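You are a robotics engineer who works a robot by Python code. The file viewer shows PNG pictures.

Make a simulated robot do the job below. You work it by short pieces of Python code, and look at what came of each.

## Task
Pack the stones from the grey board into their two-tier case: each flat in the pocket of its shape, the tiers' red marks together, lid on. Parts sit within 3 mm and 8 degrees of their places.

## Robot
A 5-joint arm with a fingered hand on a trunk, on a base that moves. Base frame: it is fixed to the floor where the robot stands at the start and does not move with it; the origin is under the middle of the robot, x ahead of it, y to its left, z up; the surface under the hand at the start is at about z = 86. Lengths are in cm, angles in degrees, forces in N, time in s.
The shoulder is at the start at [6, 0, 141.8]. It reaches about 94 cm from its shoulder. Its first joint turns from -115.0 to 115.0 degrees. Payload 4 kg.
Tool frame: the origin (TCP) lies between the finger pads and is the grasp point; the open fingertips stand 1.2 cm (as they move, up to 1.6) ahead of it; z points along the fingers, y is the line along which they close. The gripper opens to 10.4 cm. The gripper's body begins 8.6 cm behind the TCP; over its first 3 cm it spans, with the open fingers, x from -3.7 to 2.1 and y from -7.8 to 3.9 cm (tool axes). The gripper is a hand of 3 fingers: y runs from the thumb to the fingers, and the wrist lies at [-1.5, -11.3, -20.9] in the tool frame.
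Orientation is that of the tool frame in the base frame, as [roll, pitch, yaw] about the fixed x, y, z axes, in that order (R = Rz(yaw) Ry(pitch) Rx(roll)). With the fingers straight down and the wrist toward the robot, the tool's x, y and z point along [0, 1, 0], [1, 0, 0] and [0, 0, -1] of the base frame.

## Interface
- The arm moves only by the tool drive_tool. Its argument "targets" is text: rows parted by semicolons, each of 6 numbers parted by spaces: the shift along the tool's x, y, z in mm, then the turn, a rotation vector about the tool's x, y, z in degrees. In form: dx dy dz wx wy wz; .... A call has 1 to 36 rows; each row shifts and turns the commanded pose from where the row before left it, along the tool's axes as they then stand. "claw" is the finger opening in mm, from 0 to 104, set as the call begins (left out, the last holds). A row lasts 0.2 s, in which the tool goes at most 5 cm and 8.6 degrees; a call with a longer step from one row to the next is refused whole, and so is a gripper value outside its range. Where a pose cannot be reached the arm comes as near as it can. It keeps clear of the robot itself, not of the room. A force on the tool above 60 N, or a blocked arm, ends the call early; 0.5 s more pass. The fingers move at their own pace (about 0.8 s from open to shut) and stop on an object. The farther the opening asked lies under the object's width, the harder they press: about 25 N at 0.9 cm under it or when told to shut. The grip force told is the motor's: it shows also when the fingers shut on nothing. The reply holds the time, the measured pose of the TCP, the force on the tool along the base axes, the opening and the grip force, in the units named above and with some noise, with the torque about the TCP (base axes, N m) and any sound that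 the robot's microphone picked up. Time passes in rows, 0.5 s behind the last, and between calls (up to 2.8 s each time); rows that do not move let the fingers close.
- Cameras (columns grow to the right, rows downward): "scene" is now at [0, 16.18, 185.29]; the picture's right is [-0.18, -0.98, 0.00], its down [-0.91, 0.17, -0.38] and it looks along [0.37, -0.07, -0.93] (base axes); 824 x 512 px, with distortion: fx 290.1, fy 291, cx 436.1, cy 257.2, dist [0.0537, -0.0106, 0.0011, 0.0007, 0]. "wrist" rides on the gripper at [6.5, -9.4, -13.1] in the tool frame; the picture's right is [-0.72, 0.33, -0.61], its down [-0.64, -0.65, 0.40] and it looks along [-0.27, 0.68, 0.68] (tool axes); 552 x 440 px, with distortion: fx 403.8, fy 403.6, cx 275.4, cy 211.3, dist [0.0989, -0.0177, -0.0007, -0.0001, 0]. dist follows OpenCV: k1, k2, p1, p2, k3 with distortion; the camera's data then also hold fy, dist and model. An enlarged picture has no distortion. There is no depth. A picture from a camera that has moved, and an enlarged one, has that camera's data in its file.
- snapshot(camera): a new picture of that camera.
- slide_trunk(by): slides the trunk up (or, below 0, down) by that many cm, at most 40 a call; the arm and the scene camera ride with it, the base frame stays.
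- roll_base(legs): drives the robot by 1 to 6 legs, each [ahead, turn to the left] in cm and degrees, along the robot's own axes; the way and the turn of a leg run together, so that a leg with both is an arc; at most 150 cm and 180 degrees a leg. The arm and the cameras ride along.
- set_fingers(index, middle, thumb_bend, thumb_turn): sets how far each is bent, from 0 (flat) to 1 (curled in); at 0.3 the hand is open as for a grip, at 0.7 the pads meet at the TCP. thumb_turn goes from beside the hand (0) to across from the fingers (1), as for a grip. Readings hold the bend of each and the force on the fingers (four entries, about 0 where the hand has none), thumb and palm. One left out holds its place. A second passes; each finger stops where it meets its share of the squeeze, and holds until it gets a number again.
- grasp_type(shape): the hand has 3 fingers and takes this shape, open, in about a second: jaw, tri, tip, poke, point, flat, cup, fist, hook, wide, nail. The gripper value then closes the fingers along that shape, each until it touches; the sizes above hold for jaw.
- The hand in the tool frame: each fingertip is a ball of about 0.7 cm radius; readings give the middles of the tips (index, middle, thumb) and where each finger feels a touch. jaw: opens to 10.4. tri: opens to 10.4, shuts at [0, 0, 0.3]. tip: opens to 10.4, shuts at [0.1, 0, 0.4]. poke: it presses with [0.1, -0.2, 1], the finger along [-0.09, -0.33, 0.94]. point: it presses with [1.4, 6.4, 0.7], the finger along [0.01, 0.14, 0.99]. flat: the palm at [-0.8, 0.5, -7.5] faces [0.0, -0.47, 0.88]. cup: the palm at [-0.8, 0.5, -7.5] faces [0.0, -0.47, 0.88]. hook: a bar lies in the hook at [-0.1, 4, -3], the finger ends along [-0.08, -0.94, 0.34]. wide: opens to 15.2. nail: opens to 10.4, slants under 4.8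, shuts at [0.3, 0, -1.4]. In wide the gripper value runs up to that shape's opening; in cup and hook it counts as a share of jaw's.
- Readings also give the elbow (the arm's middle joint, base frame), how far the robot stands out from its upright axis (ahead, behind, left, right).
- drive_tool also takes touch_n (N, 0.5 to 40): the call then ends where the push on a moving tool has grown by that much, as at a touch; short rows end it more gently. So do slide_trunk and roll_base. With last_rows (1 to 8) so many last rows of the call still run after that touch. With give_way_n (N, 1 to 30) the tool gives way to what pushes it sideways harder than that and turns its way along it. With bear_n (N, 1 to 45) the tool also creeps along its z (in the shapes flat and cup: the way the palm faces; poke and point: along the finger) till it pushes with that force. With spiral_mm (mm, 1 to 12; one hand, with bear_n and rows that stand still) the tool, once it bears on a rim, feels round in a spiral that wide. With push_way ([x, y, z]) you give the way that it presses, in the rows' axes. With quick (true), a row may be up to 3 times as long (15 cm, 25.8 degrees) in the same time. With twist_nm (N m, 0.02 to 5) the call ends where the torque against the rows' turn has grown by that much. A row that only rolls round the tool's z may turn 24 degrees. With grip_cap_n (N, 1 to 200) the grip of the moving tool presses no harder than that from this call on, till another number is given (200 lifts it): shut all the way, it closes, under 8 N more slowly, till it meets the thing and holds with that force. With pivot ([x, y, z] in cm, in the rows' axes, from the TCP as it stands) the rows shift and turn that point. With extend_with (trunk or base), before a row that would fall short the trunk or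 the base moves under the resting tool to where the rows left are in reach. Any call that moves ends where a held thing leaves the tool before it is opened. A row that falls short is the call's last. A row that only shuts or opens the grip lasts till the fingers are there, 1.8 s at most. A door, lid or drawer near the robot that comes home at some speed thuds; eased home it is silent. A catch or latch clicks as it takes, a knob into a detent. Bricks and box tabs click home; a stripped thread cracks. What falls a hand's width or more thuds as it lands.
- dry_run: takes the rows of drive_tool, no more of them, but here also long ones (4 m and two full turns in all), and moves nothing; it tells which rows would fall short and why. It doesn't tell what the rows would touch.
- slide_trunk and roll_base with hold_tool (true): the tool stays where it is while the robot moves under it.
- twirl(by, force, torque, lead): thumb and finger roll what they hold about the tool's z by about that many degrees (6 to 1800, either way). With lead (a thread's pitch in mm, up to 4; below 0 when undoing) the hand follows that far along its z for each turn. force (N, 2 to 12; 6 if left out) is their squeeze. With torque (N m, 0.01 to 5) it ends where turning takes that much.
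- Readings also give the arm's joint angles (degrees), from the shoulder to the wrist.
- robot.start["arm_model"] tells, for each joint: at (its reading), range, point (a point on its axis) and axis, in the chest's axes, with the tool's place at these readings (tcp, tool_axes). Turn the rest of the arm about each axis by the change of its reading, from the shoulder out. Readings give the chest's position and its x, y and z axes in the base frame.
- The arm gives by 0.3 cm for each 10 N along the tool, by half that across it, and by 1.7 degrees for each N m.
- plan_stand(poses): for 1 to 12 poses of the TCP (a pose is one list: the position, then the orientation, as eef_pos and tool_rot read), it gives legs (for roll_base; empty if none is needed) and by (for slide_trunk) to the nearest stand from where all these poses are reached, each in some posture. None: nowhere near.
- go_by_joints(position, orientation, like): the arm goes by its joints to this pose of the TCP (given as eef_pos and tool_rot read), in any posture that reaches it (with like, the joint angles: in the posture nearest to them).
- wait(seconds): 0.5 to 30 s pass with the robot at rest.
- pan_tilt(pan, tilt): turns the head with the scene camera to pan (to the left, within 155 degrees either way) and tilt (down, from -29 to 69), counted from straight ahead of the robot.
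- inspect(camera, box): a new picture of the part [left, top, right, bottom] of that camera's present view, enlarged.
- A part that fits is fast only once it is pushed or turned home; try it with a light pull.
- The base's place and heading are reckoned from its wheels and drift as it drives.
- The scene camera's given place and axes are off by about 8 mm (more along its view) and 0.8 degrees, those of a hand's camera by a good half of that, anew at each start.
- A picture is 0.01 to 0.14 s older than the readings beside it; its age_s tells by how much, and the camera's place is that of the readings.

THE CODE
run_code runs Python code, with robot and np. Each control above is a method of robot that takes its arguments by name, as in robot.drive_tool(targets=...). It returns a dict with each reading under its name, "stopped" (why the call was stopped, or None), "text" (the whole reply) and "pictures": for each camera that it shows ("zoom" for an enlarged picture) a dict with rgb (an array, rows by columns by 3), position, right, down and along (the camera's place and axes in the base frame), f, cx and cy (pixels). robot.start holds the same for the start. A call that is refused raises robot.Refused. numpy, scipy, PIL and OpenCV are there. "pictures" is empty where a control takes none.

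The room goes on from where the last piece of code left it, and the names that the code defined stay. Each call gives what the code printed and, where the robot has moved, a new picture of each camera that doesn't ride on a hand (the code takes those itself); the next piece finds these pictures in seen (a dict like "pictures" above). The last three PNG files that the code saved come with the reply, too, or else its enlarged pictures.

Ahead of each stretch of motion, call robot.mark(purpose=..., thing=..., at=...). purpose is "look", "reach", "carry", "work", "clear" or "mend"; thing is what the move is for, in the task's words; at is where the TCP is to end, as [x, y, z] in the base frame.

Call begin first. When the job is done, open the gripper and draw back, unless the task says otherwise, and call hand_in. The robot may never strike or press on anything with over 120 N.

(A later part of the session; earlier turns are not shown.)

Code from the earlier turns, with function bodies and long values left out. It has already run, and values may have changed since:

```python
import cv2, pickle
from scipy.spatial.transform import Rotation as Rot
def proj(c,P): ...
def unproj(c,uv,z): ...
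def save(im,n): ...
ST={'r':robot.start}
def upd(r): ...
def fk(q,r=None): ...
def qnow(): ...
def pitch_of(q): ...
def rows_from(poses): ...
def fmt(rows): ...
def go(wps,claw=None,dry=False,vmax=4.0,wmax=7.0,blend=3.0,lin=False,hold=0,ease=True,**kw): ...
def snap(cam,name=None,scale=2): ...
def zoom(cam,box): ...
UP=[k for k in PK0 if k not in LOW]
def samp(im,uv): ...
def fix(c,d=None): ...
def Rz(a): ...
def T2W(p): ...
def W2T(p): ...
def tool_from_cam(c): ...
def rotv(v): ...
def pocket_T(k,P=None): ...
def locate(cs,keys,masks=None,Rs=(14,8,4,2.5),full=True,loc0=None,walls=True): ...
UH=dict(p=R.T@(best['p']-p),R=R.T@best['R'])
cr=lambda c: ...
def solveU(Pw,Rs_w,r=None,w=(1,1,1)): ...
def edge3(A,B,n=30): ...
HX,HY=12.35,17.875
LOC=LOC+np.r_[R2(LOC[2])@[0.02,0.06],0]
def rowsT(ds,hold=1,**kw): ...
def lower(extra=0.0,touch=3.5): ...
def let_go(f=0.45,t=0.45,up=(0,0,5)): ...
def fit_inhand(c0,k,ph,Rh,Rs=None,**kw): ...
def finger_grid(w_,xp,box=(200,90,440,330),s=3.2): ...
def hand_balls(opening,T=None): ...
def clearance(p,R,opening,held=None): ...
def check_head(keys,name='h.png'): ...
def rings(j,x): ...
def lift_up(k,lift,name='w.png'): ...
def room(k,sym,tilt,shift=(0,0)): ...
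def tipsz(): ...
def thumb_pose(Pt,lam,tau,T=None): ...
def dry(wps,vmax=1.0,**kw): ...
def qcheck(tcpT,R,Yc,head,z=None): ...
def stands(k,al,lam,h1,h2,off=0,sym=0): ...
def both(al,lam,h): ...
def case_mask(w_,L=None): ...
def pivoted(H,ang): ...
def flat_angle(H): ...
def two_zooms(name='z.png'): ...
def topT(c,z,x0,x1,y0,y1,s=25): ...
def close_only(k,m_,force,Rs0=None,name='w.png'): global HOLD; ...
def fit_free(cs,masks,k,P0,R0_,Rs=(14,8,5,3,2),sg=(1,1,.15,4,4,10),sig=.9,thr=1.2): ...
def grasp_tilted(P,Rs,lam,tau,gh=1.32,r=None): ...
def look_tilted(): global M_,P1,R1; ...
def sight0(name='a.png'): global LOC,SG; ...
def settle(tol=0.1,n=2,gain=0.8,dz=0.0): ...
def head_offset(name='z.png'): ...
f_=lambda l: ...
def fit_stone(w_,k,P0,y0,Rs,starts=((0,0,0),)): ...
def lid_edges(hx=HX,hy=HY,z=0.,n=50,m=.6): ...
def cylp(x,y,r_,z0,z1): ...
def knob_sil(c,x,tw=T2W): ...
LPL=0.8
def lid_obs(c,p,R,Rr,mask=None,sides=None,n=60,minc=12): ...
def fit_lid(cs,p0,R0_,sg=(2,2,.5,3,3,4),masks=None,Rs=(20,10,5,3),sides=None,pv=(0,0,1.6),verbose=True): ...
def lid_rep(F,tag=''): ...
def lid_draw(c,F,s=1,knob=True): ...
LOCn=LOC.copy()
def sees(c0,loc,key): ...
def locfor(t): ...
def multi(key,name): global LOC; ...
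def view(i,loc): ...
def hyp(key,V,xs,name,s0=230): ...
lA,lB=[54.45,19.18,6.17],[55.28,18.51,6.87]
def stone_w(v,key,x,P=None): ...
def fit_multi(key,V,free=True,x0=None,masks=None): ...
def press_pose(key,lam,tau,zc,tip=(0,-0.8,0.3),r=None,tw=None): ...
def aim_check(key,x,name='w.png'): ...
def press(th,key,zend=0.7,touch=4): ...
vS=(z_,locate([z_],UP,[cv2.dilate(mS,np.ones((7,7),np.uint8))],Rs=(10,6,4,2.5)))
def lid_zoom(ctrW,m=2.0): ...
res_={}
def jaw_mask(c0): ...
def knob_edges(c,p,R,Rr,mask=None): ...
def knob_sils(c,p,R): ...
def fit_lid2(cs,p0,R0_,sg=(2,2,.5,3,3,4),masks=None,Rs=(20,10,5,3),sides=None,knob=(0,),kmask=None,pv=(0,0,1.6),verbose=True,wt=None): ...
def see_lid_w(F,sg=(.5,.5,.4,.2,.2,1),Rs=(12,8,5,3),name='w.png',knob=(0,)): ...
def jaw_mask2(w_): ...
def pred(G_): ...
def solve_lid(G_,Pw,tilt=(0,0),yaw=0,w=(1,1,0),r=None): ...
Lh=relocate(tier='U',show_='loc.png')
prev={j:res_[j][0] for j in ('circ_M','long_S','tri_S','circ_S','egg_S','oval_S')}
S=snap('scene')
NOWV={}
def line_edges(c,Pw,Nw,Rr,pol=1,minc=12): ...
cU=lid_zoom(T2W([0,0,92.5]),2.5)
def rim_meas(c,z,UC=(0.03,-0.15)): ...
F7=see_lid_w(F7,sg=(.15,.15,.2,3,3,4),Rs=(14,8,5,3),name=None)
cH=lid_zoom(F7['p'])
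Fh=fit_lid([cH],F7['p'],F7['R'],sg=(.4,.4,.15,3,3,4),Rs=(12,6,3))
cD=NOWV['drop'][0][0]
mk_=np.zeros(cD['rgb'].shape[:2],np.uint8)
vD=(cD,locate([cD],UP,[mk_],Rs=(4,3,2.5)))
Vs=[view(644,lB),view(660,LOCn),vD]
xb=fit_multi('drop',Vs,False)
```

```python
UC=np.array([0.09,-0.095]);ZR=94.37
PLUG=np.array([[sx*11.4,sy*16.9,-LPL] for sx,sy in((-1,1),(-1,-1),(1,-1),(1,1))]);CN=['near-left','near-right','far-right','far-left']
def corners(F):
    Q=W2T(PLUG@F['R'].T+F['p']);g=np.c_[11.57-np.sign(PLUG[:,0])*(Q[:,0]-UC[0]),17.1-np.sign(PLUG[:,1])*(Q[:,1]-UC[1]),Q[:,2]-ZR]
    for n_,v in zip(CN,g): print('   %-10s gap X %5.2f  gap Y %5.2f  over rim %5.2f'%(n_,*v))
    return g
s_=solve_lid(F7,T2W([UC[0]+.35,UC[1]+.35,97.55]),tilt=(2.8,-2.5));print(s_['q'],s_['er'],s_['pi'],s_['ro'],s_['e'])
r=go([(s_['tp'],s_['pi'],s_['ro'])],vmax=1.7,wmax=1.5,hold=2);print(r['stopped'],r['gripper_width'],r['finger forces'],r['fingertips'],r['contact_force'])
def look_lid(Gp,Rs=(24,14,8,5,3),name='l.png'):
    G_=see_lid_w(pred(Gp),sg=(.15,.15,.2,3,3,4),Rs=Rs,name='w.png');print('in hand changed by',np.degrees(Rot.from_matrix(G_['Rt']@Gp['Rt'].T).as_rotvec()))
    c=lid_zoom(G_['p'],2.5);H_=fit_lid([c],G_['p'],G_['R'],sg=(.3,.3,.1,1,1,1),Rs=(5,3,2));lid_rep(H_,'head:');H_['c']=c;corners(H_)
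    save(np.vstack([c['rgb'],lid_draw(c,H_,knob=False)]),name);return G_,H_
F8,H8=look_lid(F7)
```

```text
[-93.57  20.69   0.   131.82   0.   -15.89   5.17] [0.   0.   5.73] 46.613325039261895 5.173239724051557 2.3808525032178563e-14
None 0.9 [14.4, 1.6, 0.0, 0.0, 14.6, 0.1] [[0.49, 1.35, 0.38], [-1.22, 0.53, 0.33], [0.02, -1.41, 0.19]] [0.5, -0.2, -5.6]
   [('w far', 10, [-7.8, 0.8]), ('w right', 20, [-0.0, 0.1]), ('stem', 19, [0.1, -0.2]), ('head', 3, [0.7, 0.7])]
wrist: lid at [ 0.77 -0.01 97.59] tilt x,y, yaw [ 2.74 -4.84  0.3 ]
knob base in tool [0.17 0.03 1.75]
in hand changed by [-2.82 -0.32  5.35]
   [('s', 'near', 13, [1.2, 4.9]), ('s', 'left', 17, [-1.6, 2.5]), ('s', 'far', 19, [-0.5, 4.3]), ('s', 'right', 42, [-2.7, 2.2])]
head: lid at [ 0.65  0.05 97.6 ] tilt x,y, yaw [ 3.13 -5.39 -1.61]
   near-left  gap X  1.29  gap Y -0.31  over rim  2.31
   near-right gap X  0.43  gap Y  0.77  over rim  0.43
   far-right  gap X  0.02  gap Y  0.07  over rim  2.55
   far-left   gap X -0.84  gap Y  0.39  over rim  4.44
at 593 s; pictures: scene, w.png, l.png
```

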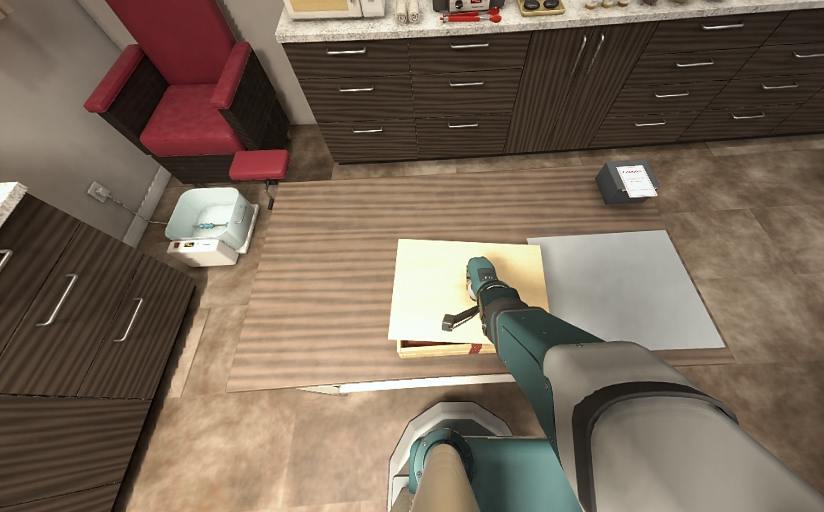

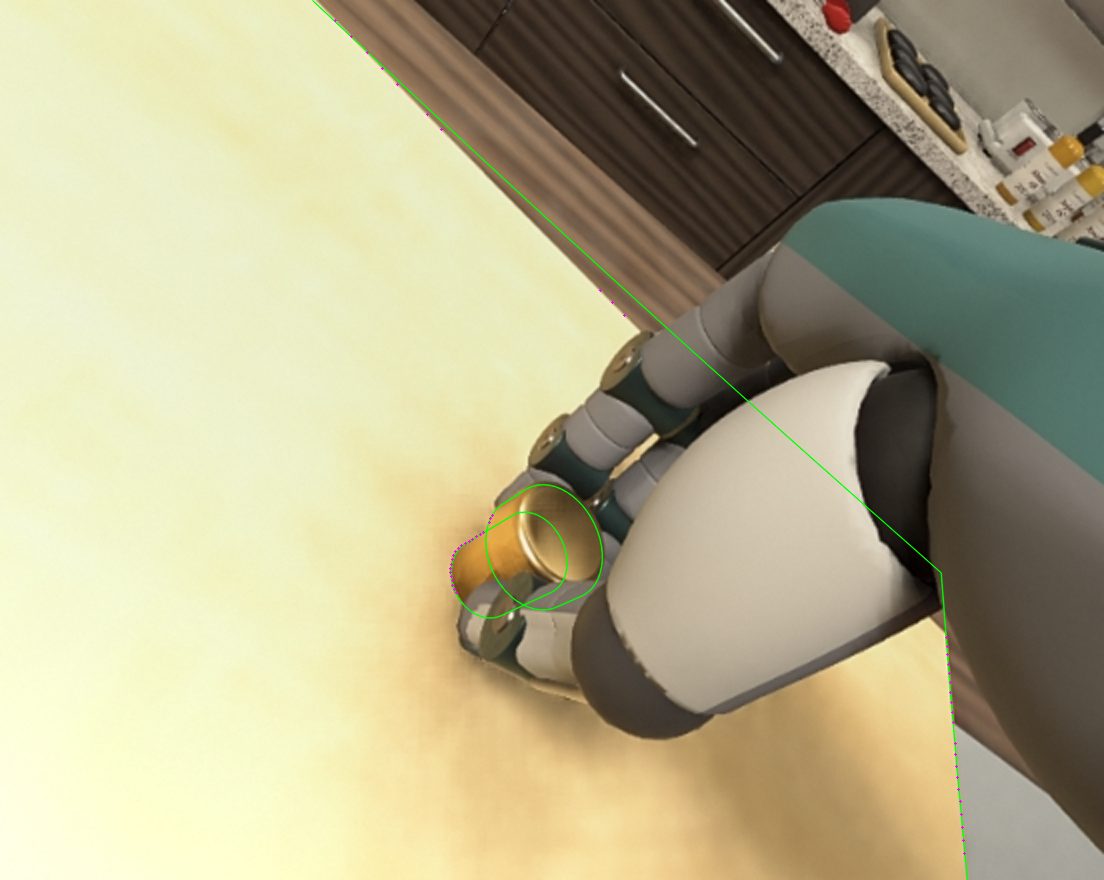

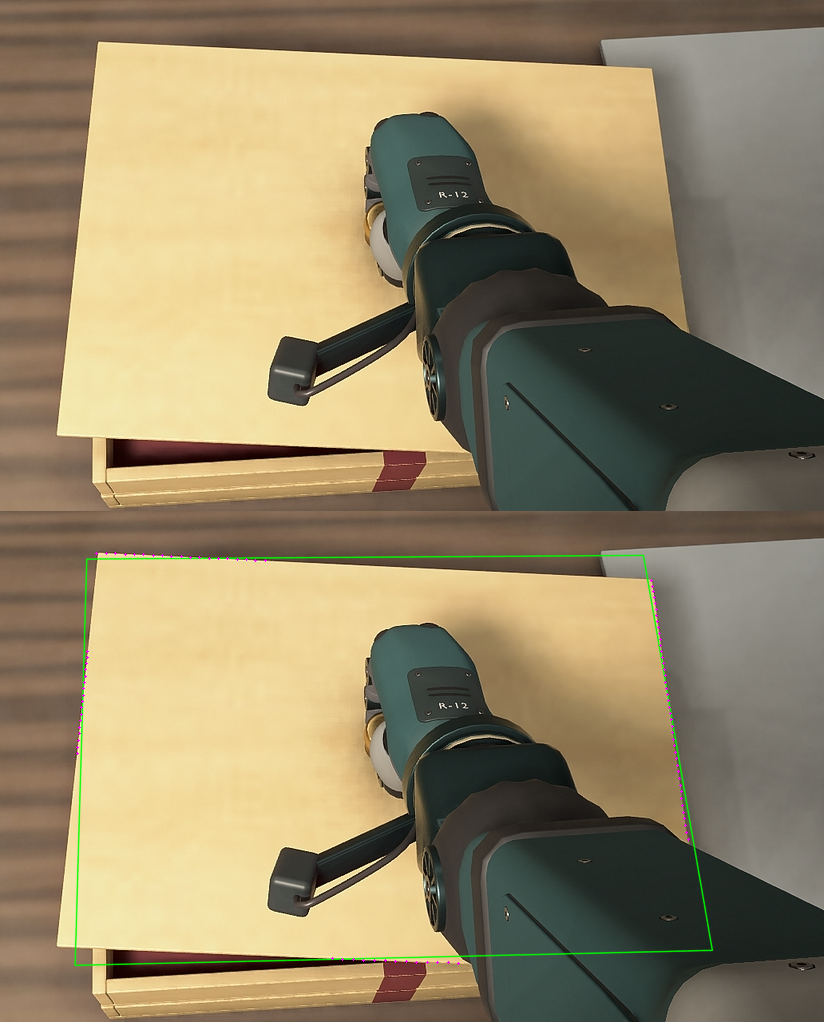

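```python
def look_lid(Gp,name='l.png',wide=True):
    P_=pred(Gp);c=lid_zoom(P_['p'],3.0);best=None
    for dy in ((0,-5,5,-10) if wide else (0,)):
        H_=fit_lid([c],P_['p'],rotv([0,0,dy])@P_['R'],sg=(.4,.4,.12,4,4,6),Rs=(24,14,8,4,2.5) if wide else (8,4,2.5),verbose=False)
        n=sum(int((np.abs(((E-proj(c,P@H_['R'].T+H_['p']))*nr).sum(1))<.8).sum()) for _,P,nr,E,_ in H_['ob'])
        if best is None or n>best[0]: best=(n,H_)
        if n>150: break
    H_=fit_lid([c],best[1]['p'],best[1]['R'],sg=(.4,.4,.12,4,4,6),Rs=(2.5,));lid_rep(H_,'head:');H_['c']=c
    G_=see_lid_w(dict(p=P_['p'],R=H_['R']),sg=(.15,.15,.2,1,1,1),Rs=(8,5,3),name='w.png');print('in hand changed by',np.degrees(Rot.from_matrix(G_['Rt']@Gp['Rt'].T).as_rotvec()))
    corners(H_);save(np.vstack([c['rgb'],lid_draw(c,H_,knob=False)]),name);return G_,H_
F8,H8=look_lid(F7);print(qnow(),pitch_of(qnow()))
```

```text
[('s', 'near', 38, [-0.0, 0.1]), ('s', 'left', 60, [0.0, -0.0]), ('s', 'far', 60, [0.0, -0.0]), ('s', 'right', 42, [-0.0, 0.0])]
head: lid at [ 0.42  0.25 97.65] tilt x,y, yaw [ 3.07 -1.52 -5.18]
   [('w far', 9, [-0.0, 0.1]), ('w right', 21, [0.0, -0.1]), ('stem', 19, [0.1, -0.2]), ('head', 3, [1.0, 0.7])]
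wrist: lid at [ 0.72  0.   97.61] tilt x,y, yaw [ 3.08 -1.54 -5.2 ]
knob base in tool [ 0.18 -0.02  1.72]
in hand changed by [ 0.31 -0.81 10.93]
   near-left  gap X  2.09  gap Y -1.13  over rim  3.14
   near-right gap X -0.94  gap Y  1.72  over rim  1.29
   far-right  gap X  1.38  gap Y -0.36  over rim  1.83
   far-left   gap X -1.65  gap Y  0.94  over rim  3.68
[-93.5  20.8   0.  131.4   0.  -15.5   5.2] 46.70000000000002
at 593 s; pictures: w.png, l.png
```

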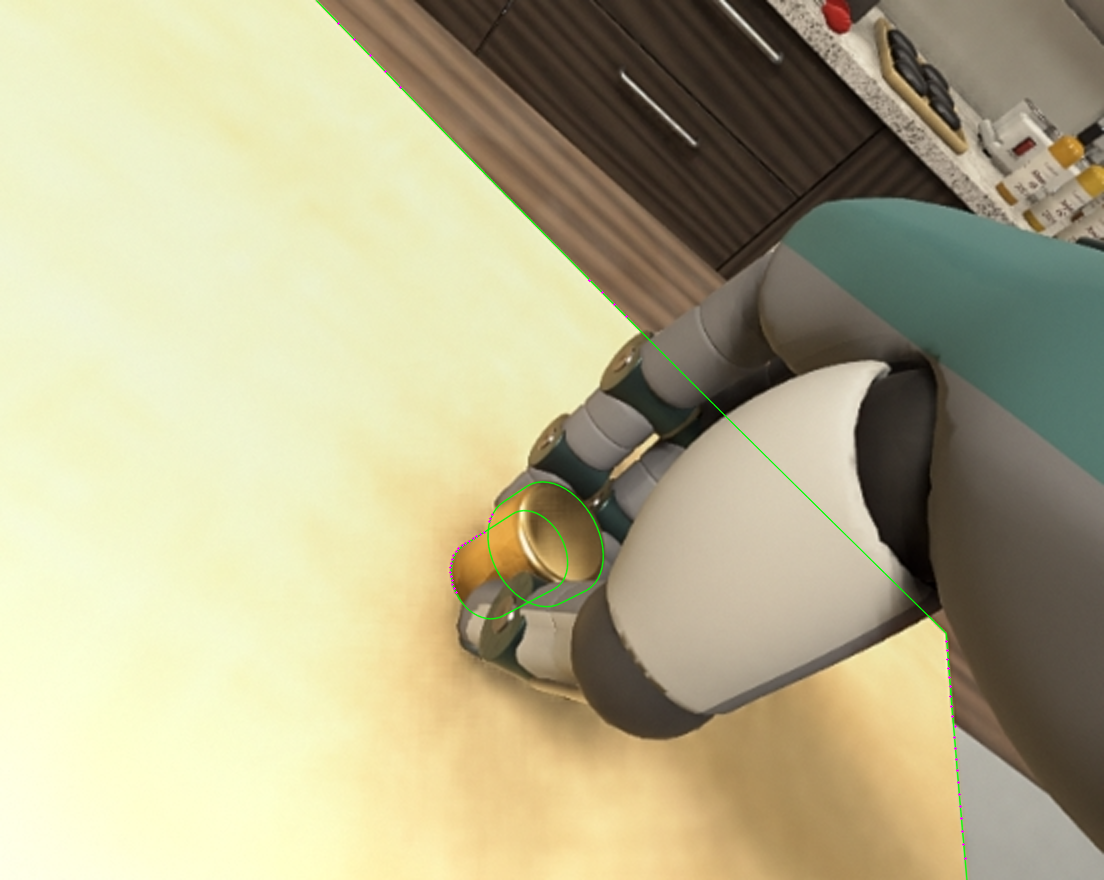

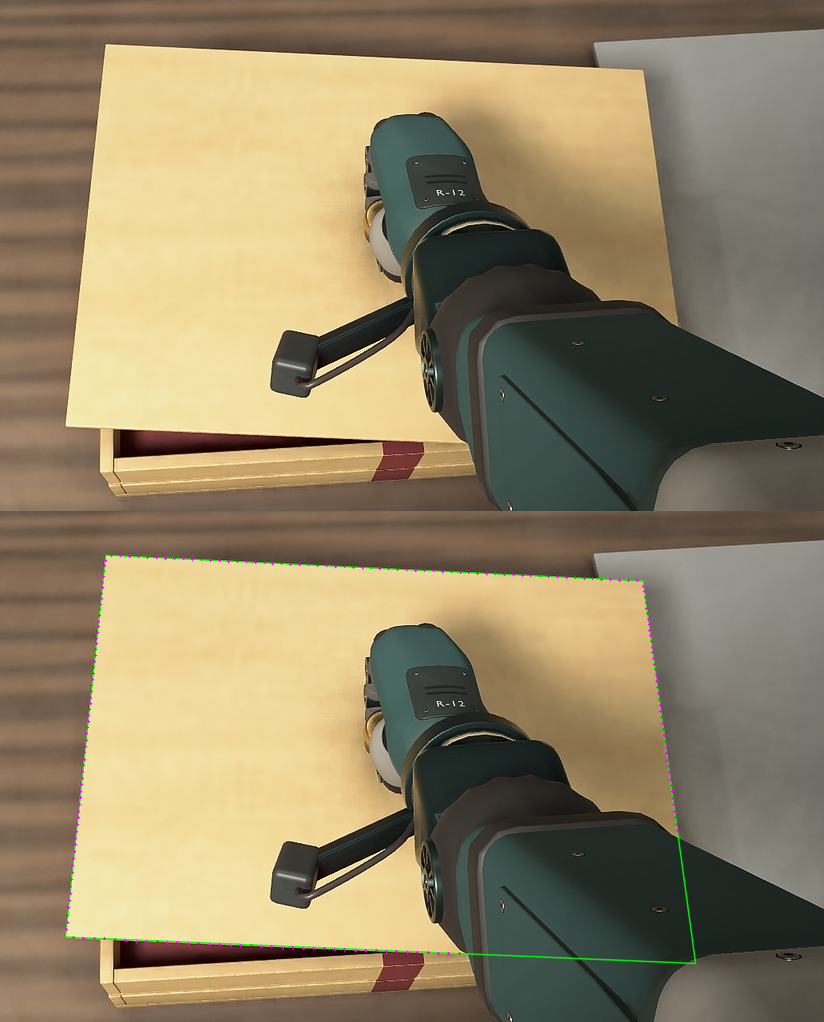

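```python
Hh=H8
for i in range(5):
    r=upd(robot.wait(seconds=0.5));c=lid_zoom(Hh['p'],3.0);best=None
    for dy in (0,4,-4,8):
        H_=fit_lid([c],Hh['p'],rotv([0,0,dy])@Hh['R'],sg=(.4,.4,.08,4,4,6),Rs=(24,14,8,4,2.5),verbose=False)
        n=sum(int((np.abs(((E-proj(c,P@H_['R'].T+H_['p']))*nr).sum(1))<.8).sum()) for _,P,nr,E,_ in H_['ob'])
        if best is None or n>best[0]: best=(n,H_)
        if n>150: break
    Hh=best[1];lid_rep(Hh,'t=%.1f n=%d'%(r['time_s'],best[0]));print('    ',r['finger forces'],r['fingertips'],r['contact_force'])
```

```text
t=593.5 n=200 lid at [ 0.37  0.22 97.64] tilt x,y, yaw [ 2.9  -1.45 -1.89]
     [14.3, 1.8, 0.1, 0.1, 14.6, 0.1] [[0.49, 1.35, 0.38], [-1.22, 0.53, 0.33], [0.02, -1.41, 0.19]] [0.1, 0.6, -5.0]
t=594.0 n=201 lid at [ 0.37  0.21 97.63] tilt x,y, yaw [ 2.76 -1.47 -1.69]
     [14.5, 1.8, 0.0, 0.0, 14.5, 0.0] [[0.49, 1.35, 0.38], [-1.22, 0.53, 0.33], [0.02, -1.41, 0.19]] [0.0, -0.6, -4.6]
t=594.5 n=200 lid at [ 0.37  0.21 97.63] tilt x,y, yaw [ 2.71 -1.47 -1.55]
     [14.4, 1.8, 0.0, 0.1, 14.5, 0.0] [[0.49, 1.35, 0.38], [-1.22, 0.53, 0.33], [0.02, -1.41, 0.19]] [-1.0, -0.4, -4.9]
t=595.0 n=200 lid at [ 0.37  0.21 97.63] tilt x,y, yaw [ 2.65 -1.48 -1.65]
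     [14.4, 1.8, 0.1, 0.0, 14.6, 0.0] [[0.49, 1.35, 0.38], [-1.22, 0.53, 0.33], [0.02, -1.41, 0.19]] [0.6, -0.3, -5.7]
t=595.6 n=201 lid at [ 0.37  0.21 97.63] tilt x,y, yaw [ 2.61 -1.49 -1.68]
     [14.4, 1.7, 0.0, 0.0, 14.5, 0.1] [[0.49, 1.35, 0.38], [-1.22, 0.53, 0.33], [0.02, -1.41, 0.19]] [1.0, -0.7, -5.9]
at 596 s; pictures: scene, 1209_zoom.png, 1212_zoom.png, 1215_zoom.png
```

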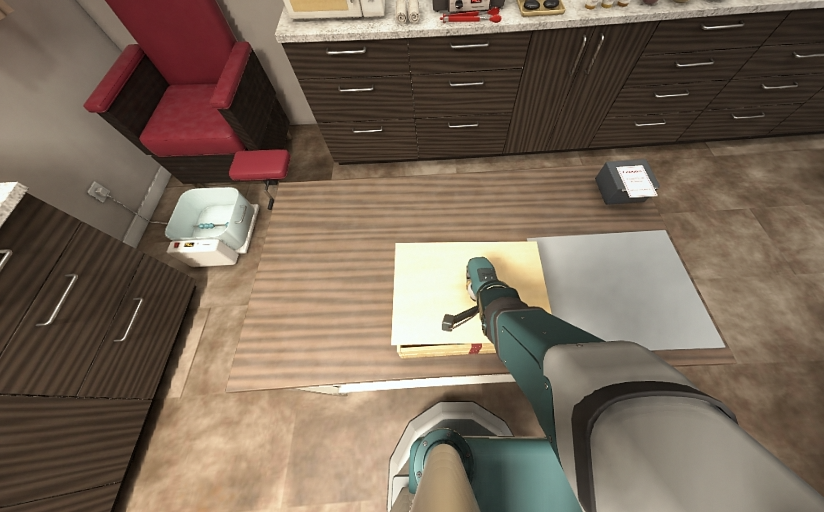

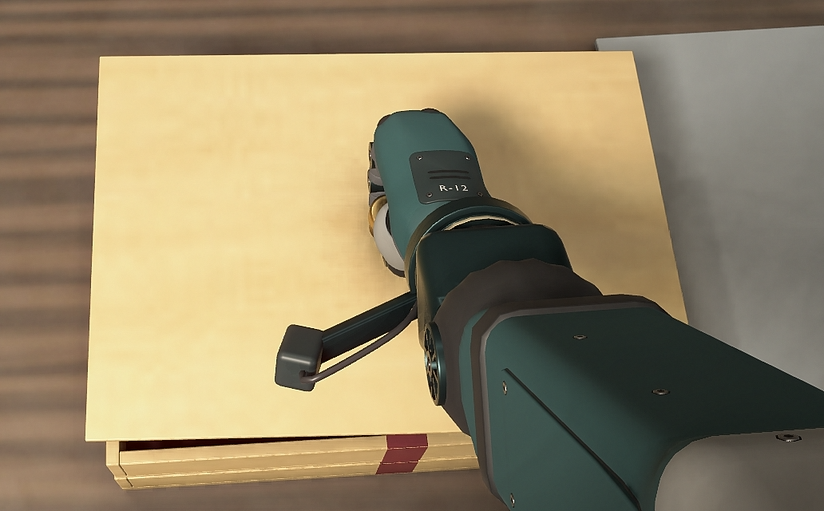

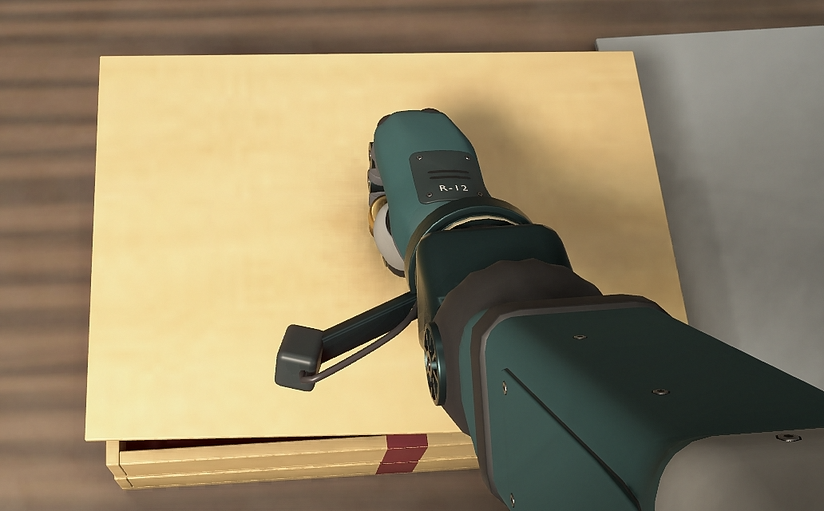

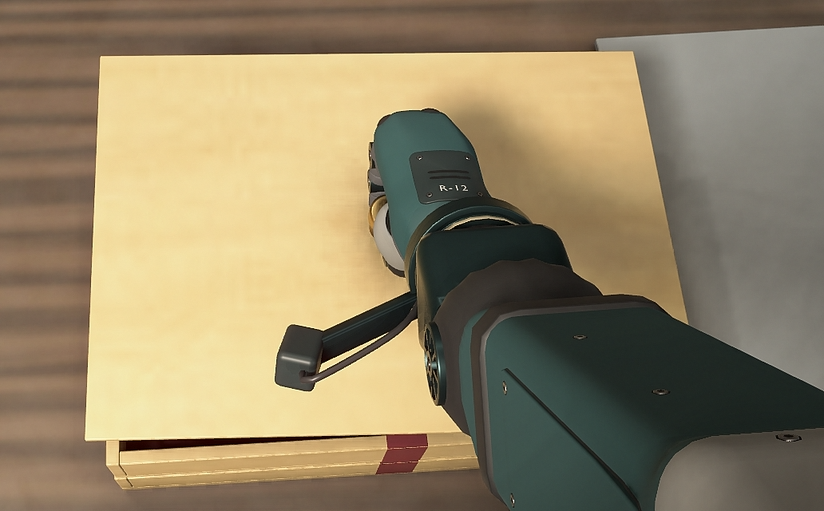

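```python
def lid_move(H_,goalT,tilt,yaw=0,w=(1,1,4),n=4,hold=4,dry=False,**kw):
    # relative move: the measured lid pose is tied to the present tool pose
    q=qnow();p,R=fk(q);pt=F8['pt'];dp=H_['p']-(p+R@pt);UH.update(p=pt,R=R.T@H_['R'])
    s_=solveU(T2W(goalT)-dp,Rz(LOC[2])@rotv([tilt[0],tilt[1],0])@Rz(yaw),w=np.array(w,float));print('left over',Rz(-LOC[2])@s_['er'],'move',Rz(-LOC[2])@(s_['tp']-p),round(s_['pi']-pitch_of(q),2),round(s_['ro']-q[6],2))
    if dry: return s_
    ps=[(p,R)];rv=Rot.from_matrix(R.T@s_['R']).as_rotvec()
    for t_ in np.linspace(0,1,n+1)[1:]:
        t_=t_*t_*(3-2*t_) if n>2 else t_;ps.append((p+(s_['tp']-p)*t_,R@Rot.from_rotvec(rv*t_).as_matrix()))
    r=upd(robot.drive_tool(targets=fmt(rows_from(ps)+[np.zeros(6)]*hold),**kw));print(r['stopped'],'F',r['contact_force'],r['finger forces'],[l for l in r['text'].split('\n') if 'sound' in l.lower() or 'click' in l.lower()]);return r
def head_lid(H0,name='l.png',sg=(.3,.3,.1,2,2,3)):
    w_=snap('wrist');p,R=tool_from_cam(w_);pz=(p+R@F8['pt']);p0=pz+DH;c=lid_zoom(p0,2.5);best=None
    for dy in (0,2,-2,4,-4):
        H_=fit_lid([c],p0,rotv([0,0,dy])@H0['R'],sg=sg,Rs=(14,8,4,2.5),verbose=False)
        n=sum(int((np.abs(((E-proj(c,P@H_['R'].T+H_['p']))*nr).sum(1))<.8).sum()) for _,P,nr,E,_ in H_['ob'])
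        if best is None or n>best[0]: best=(n,H_)
        if n>165: break
    H_=fit_lid([c],best[1]['p'],best[1]['R'],sg=sg,Rs=(2.5,));lid_rep(H_,'head:');H_['c']=c;print('   from the arm',W2T(p0))
    G_=see_lid_w(dict(p=pz,R=H_['R']),sg=(.15,.15,.2,1,1,1),Rs=(8,5,3),name='w.png');H_['G']=G_
    corners(H_);save(np.vstack([c['rgb'],lid_draw(c,H_,knob=False)]),name);return H_
w_=snap('wrist');p,R=tool_from_cam(w_);DH=Hh['p']-(p+R@F8['pt']);print(DH)
r=lid_move(Hh,[UC[0]+.25,UC[1]+.25,96.2],(1.4,-1.5),n=5,hold=4)
H9=head_lid(dict(R=Rz(LOC[2])@rotv([1.4,-1.5,0])))
```

```text
[-0.36  0.15  0.02]
left over [-0.2  -0.   -0.01] move [-0.03 -0.02 -1.42] -0.02 -2.09
None F [0.2, 0.6, -5.1] [14.1, 2.3, 0.0, 0.0, 13.5, 0.0] []
   [('s', 'near', 36, [0.2, -0.4]), ('s', 'left', 60, [0.0, -0.0]), ('s', 'far', 60, [-0.0, -0.0]), ('s', 'right', 45, [-0.1, 0.1])]
head: lid at [ 0.28  0.19 96.12] tilt x,y, yaw [ 1.16 -1.95 -3.47]
   from the arm [ 0.2   0.32 96.16]
   [('w right', 21, [-0.1, 0.1]), ('stem', 18, [0.0, -0.2]), ('head', 1, [1.1, nan])]
wrist: lid at [ 0.51  0.01 96.14] tilt x,y, yaw [ 1.18 -2.   -3.51]
knob base in tool [ 0.07 -0.04  1.71]
   near-left  gap X  1.43  gap Y -0.76  over rim  0.93
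   near-right gap X -0.60  gap Y  1.22  over rim  0.21
   far-right  gap X  1.00  gap Y -0.16  over rim  0.98
   far-left   gap X -1.04  gap Y  0.63  over rim  1.69
at 597 s; pictures: scene, w.png, l.png
```

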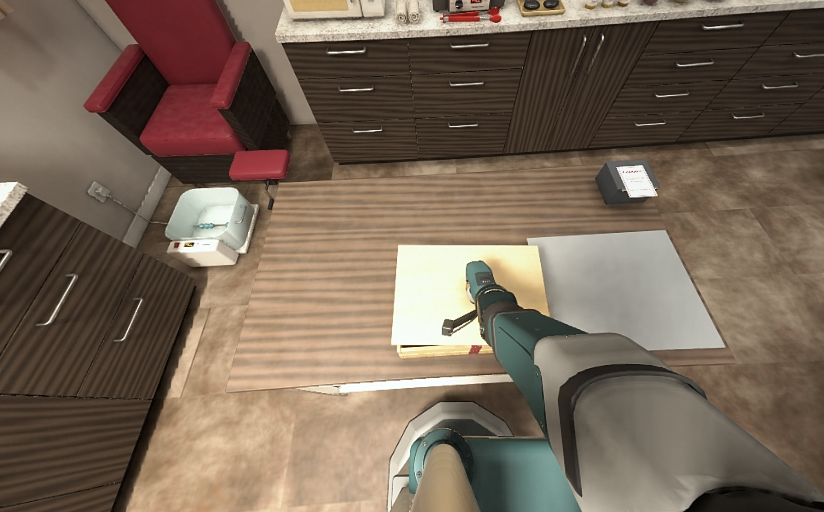

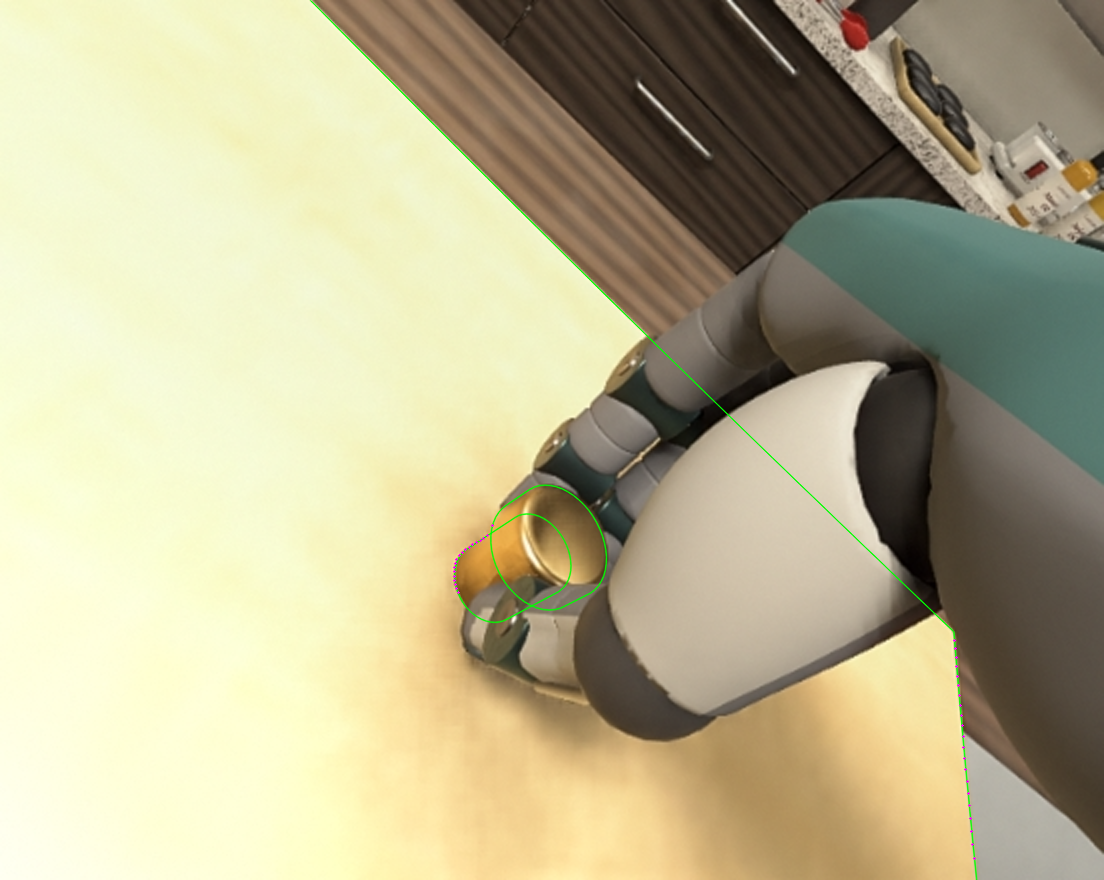

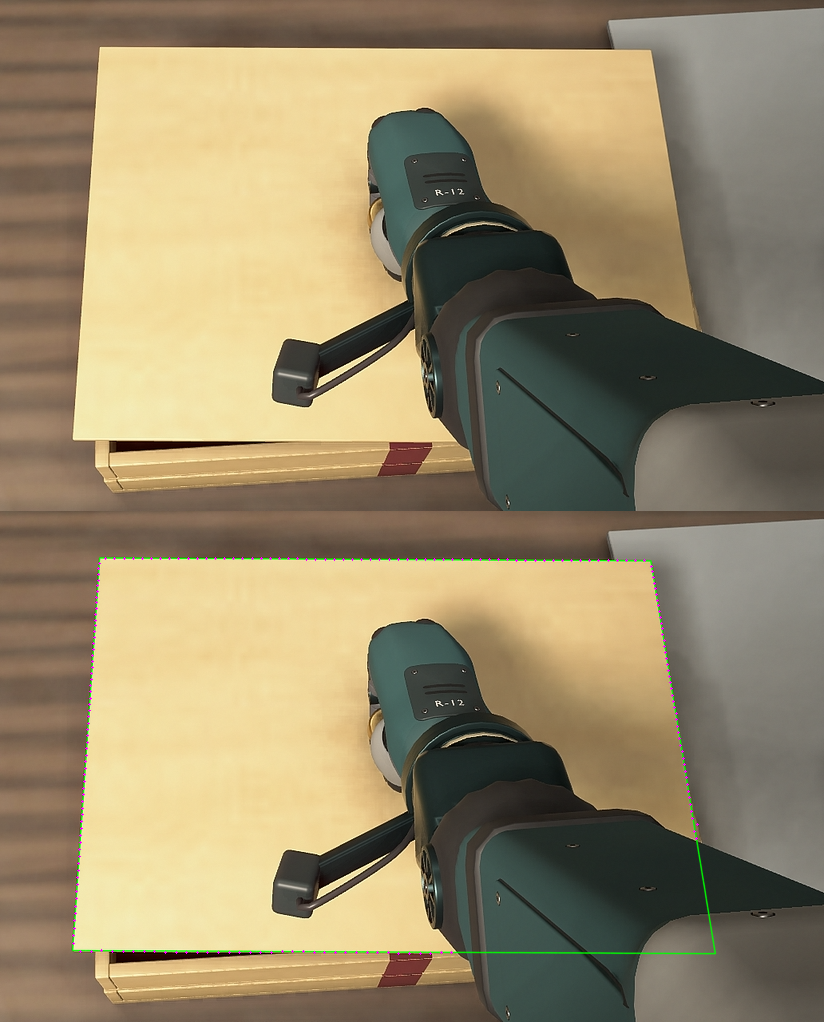

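```python
print(ST['r']['fingertips'])
r=upd(robot.wait(seconds=1.0));print(r['finger forces'],r['fingertips'],r['contact_force'])
H10=head_lid(H9)
```

```text
[[0.41, 1.26, 0.46], [-1.22, 0.53, 0.33], [0.02, -1.41, 0.19]]
[14.1, 2.4, 0.0, 0.0, 13.4, 0.1] [[0.41, 1.26, 0.46], [-1.22, 0.53, 0.33], [-0.04, -1.57, 0.3]] [0.1, 0.4, -4.9]
   [('s', 'near', 36, [0.1, -0.2]), ('s', 'left', 60, [0.0, -0.0]), ('s', 'far', 60, [-0.0, -0.0]), ('s', 'right', 46, [-0.1, 0.1])]
head: lid at [ 0.27  0.14 96.1 ] tilt x,y, yaw [ 0.43 -2.81 -2.73]
   from the arm [ 0.21  0.31 96.17]
   [('w right', 20, [-0.1, 0.1]), ('stem', 18, [-0.1, -0.2]), ('head', 2, [1.1, 0.8])]
wrist: lid at [ 0.5  -0.03 96.13] tilt x,y, yaw [ 0.43 -2.82 -2.75]
knob base in tool [ 0.04 -0.06  1.73]
   near-left  gap X  1.22  gap Y -0.57  over rim  0.52
   near-right gap X -0.39  gap Y  1.01  over rim  0.22
   far-right  gap X  0.78  gap Y -0.08  over rim  1.34
   far-left   gap X -0.82  gap Y  0.52  over rim  1.63
at 598 s; pictures: scene, w.png, l.png
```

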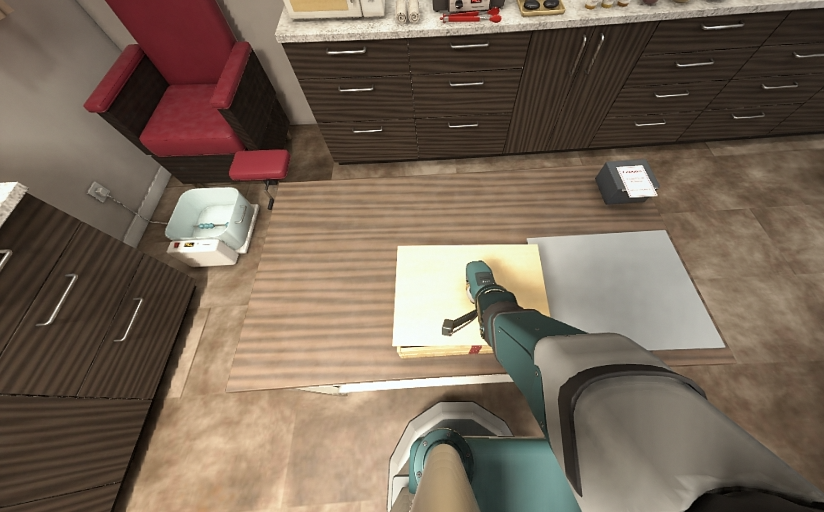

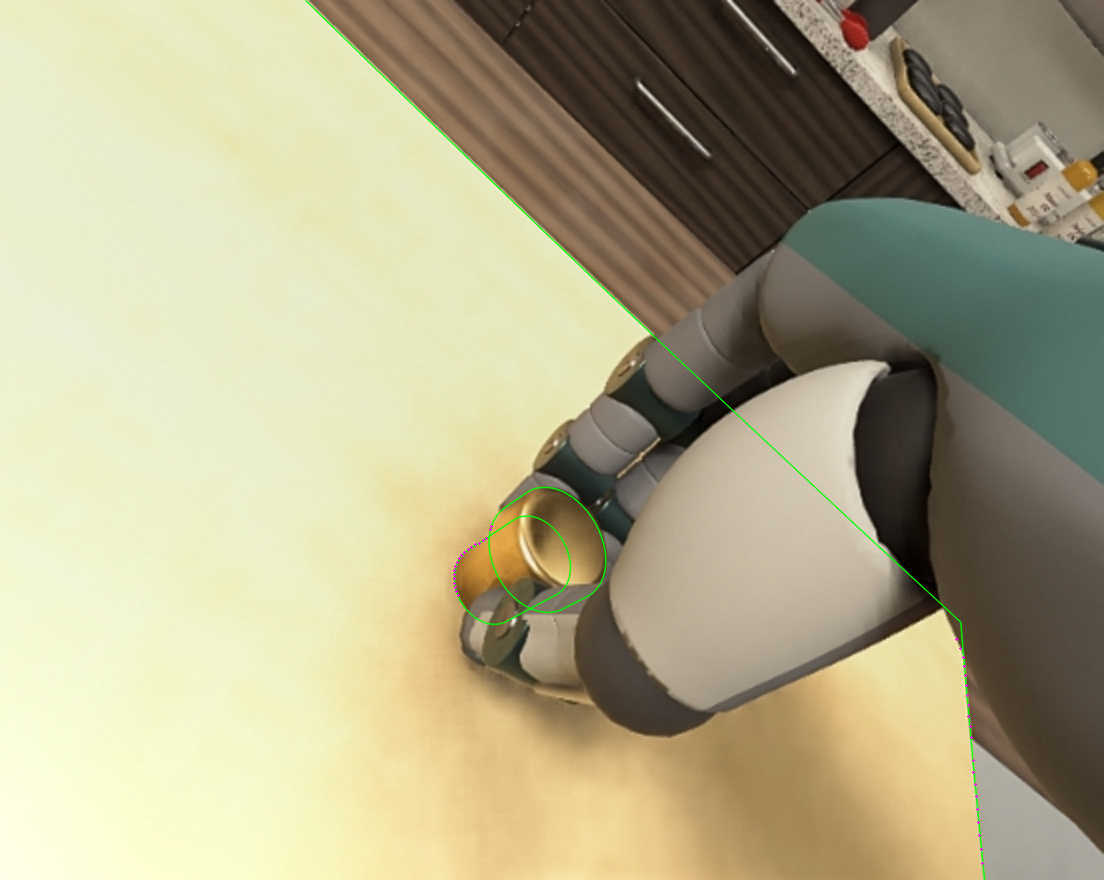

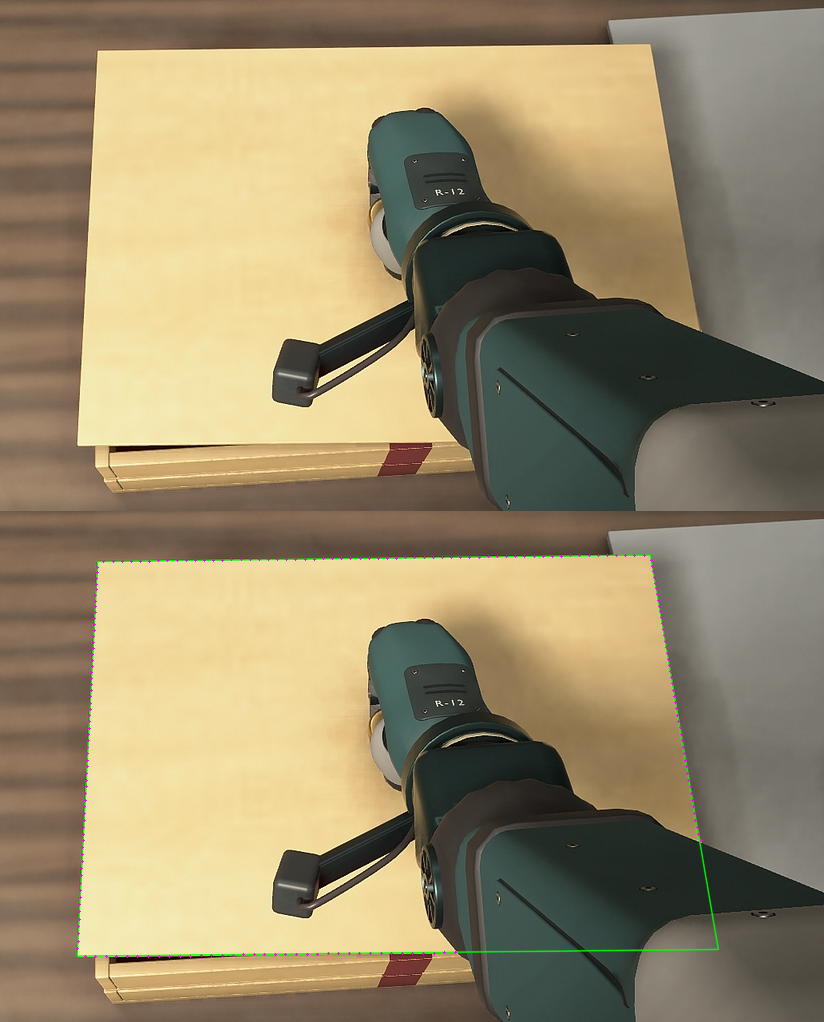

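```python
def lid_path(H_,steps,hold=2,w=(1,1,4),**kw):
    # steps: (goal in the table frame, tilt, yaw, rows); the measured lid pose is tied to the present tool pose
    q=qnow();p,R=fk(q);pt=F8['pt'];dp=H_['p']-(p+R@pt);UH.update(p=pt,R=R.T@H_['R']);ps=[(p,R)]
    for goalT,tilt,yaw,n in steps:
        s_=solveU(T2W(goalT)-dp,Rz(LOC[2])@rotv([tilt[0],tilt[1],0])@Rz(yaw),w=np.array(w,float));p0,R0_=ps[-1]
        print('left over',Rz(-LOC[2])@s_['er'],'move',Rz(-LOC[2])@(s_['tp']-p0),round(s_['pi']-pitch_of(q),2),round(s_['ro']-q[6],2));rv=Rot.from_matrix(R0_.T@s_['R']).as_rotvec()
        for t_ in np.linspace(0,1,n+1)[1:]: ps.append((p0+(s_['tp']-p0)*t_,R0_@Rot.from_rotvec(rv*t_).as_matrix()))
    r=upd(robot.drive_tool(targets=fmt(rows_from(ps)+[np.zeros(6)]*hold),**kw));print(r['stopped'],'F',r['contact_force'],r['finger forces'],r['gripper_width'],[l for l in r['text'].split('\n') if 'sound' in l.lower() or 'click' in l.lower()]);return r
g_=[UC[0]+.55,UC[1]-.6]
r=lid_path(H10,[([*g_,96.35],(-1.2,-2.8),-1.3,4),([*g_,95.55],(-1.2,-2.8),-1.3,4)],hold=3,touch_n=5)
H11=head_lid(dict(R=Rz(LOC[2])@rotv([-1.2,-2.4,-1.3])))
```

```text
left over [-0.35 -0.   -0.02] move [ 0.38 -0.78  0.26] 0.06 -2.88
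left over [-0.35 -0.   -0.02] move [-0.  -0.  -0.8] 0.06 -2.88
None F [0.9, -0.3, -4.5] [15.4, 1.4, 0.0, 0.1, 13.8, 0.0] 0.97 []
   [('s', 'near', 31, [-0.1, -0.1]), ('s', 'left', 57, [0.2, -0.1]), ('s', 'far', 58, [-0.0, -0.0]), ('s', 'right', 52, [-0.1, 0.1])]
head: lid at [ 0.61 -0.53 95.5 ] tilt x,y, yaw [-0.14 -0.8   6.09]
   from the arm [ 0.54 -0.37 95.57]
   [('w right', 18, [-0.0, 0.0]), ('stem', 21, [0.0, 0.0]), ('head', 0, [nan, nan])]
wrist: lid at [ 0.83 -0.63 95.52] tilt x,y, yaw [-0.18 -0.84  6.05]
knob base in tool [ 0.12 -0.07  1.75]
   near-left  gap X -1.02  gap Y  1.95  over rim  0.12
   near-right gap X  2.56  gap Y -1.36  over rim  0.23
   far-right  gap X -2.09  gap Y  1.06  over rim  0.54
   far-left   gap X  1.49  gap Y -0.47  over rim  0.44
at 601 s; pictures: scene, w.png, l.png
```

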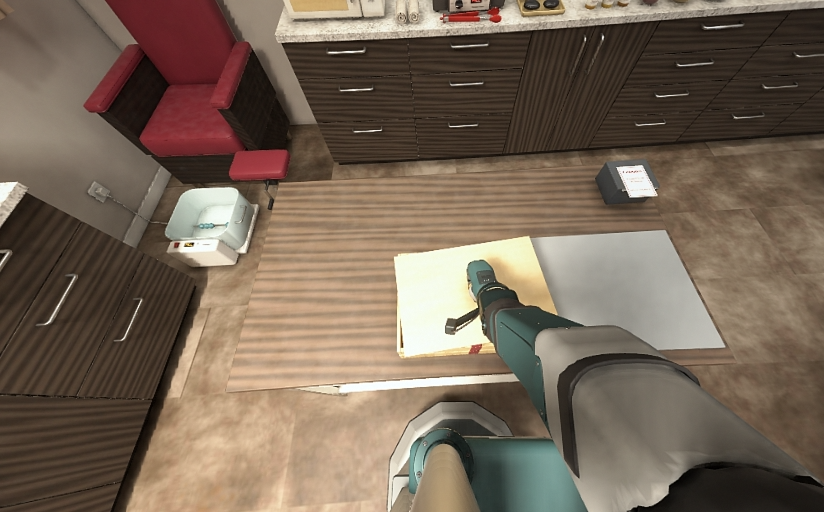

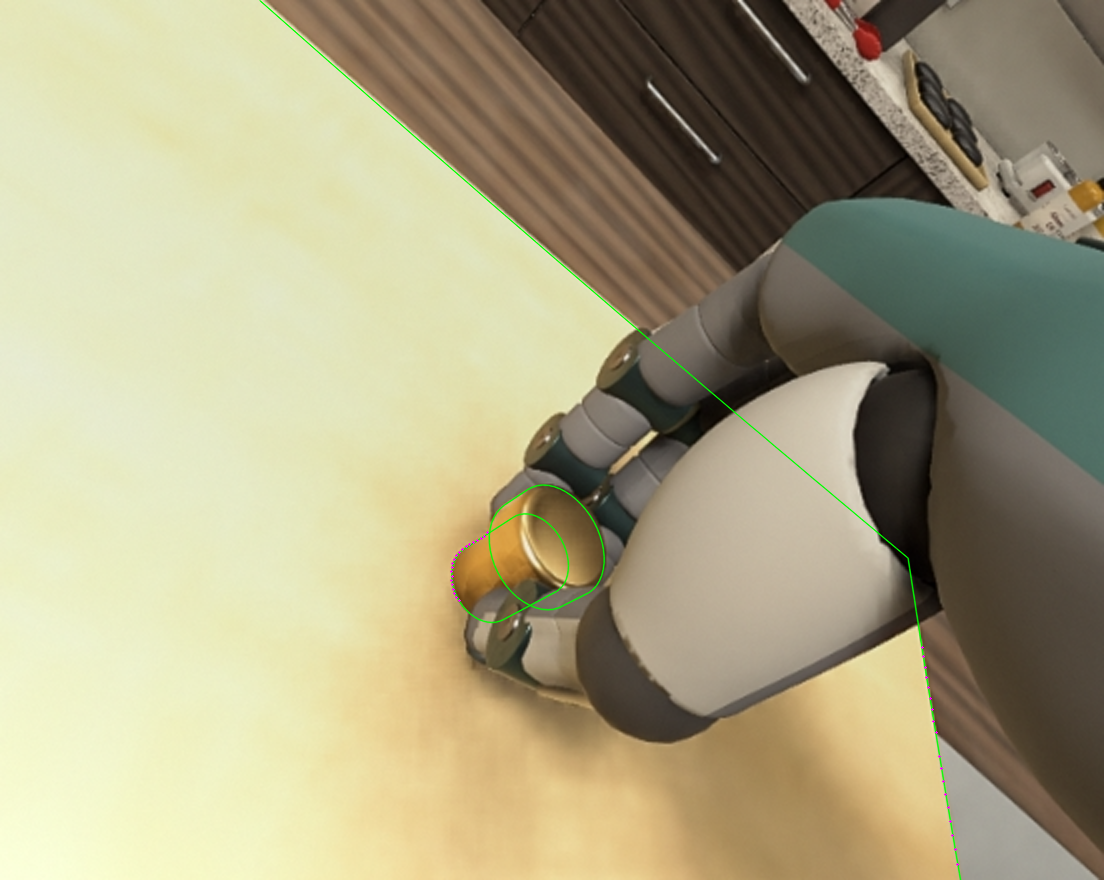

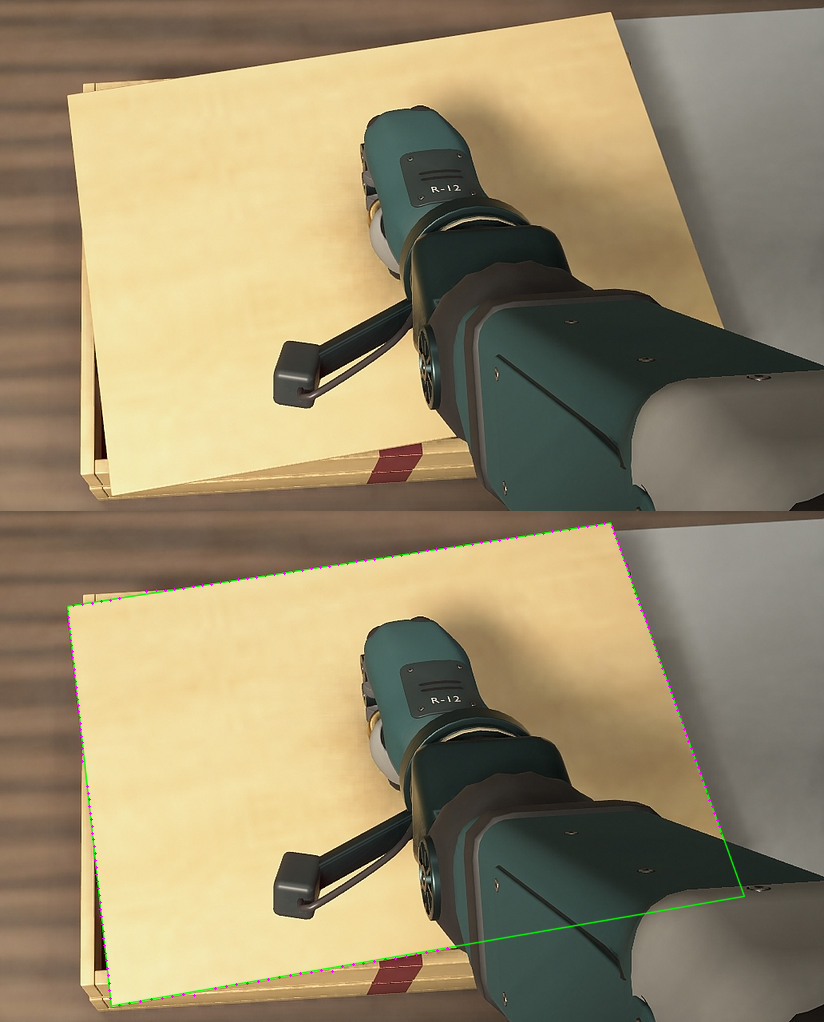

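```python
ds=[np.array([1.4,-0.9,0])*f_ for f_ in (.15,.23,.24,.23,.15)]
r=rowsT(ds,hold=2,touch_n=5);print(r['stopped'],r['contact_force'],r['finger forces'],r['gripper_width'],r['text'][-200:])
H12=head_lid(H11)
```

```text
None [0.2, -0.5, -4.5] [14.9, 0.6, 0.1, 0.0, 14.4, 0.1] 0.97 5, -85.7]
stands out: [28.6, 28.6, 55.0, 32.6]
chest position: [7.02, 17.16, 117.99]
chest axes: [[0.0807, -0.9967, 0.0], [0.9967, 0.0807, -0.0006], [0.0006, 0.0001, 1.0]]
head pan, tilt: [90.1, 62.1]
   [('s', 'near', 36, [-0.1, -0.0]), ('s', 'left', 59, [0.1, -0.0]), ('s', 'far', 60, [-0.0, 0.0]), ('s', 'right', 45, [0.0, 0.0])]
head: lid at [ 1.98 -1.4  95.58] tilt x,y, yaw [-1.11 -2.52  0.28]
   from the arm [ 1.87 -1.27 95.52]
   [('w far', 6, [0.0, 0.2]), ('w right', 22, [0.1, -0.1]), ('stem', 18, [0.1, -0.1]), ('head', 2, [1.0, 0.7])]
wrist: lid at [ 2.16 -1.45 95.47] tilt x,y, yaw [-1.   -2.69  0.27]
knob base in tool [ 0.19 -0.07  1.74]
   near-left  gap X  2.03  gap Y  1.59  over rim -0.42
   near-right gap X  2.18  gap Y -1.18  over rim  0.23
   far-right  gap X -1.81  gap Y -1.06  over rim  1.23
   far-left   gap X -1.67  gap Y  1.47  over rim  0.58
at 602 s; pictures: scene, w.png, l.png
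```

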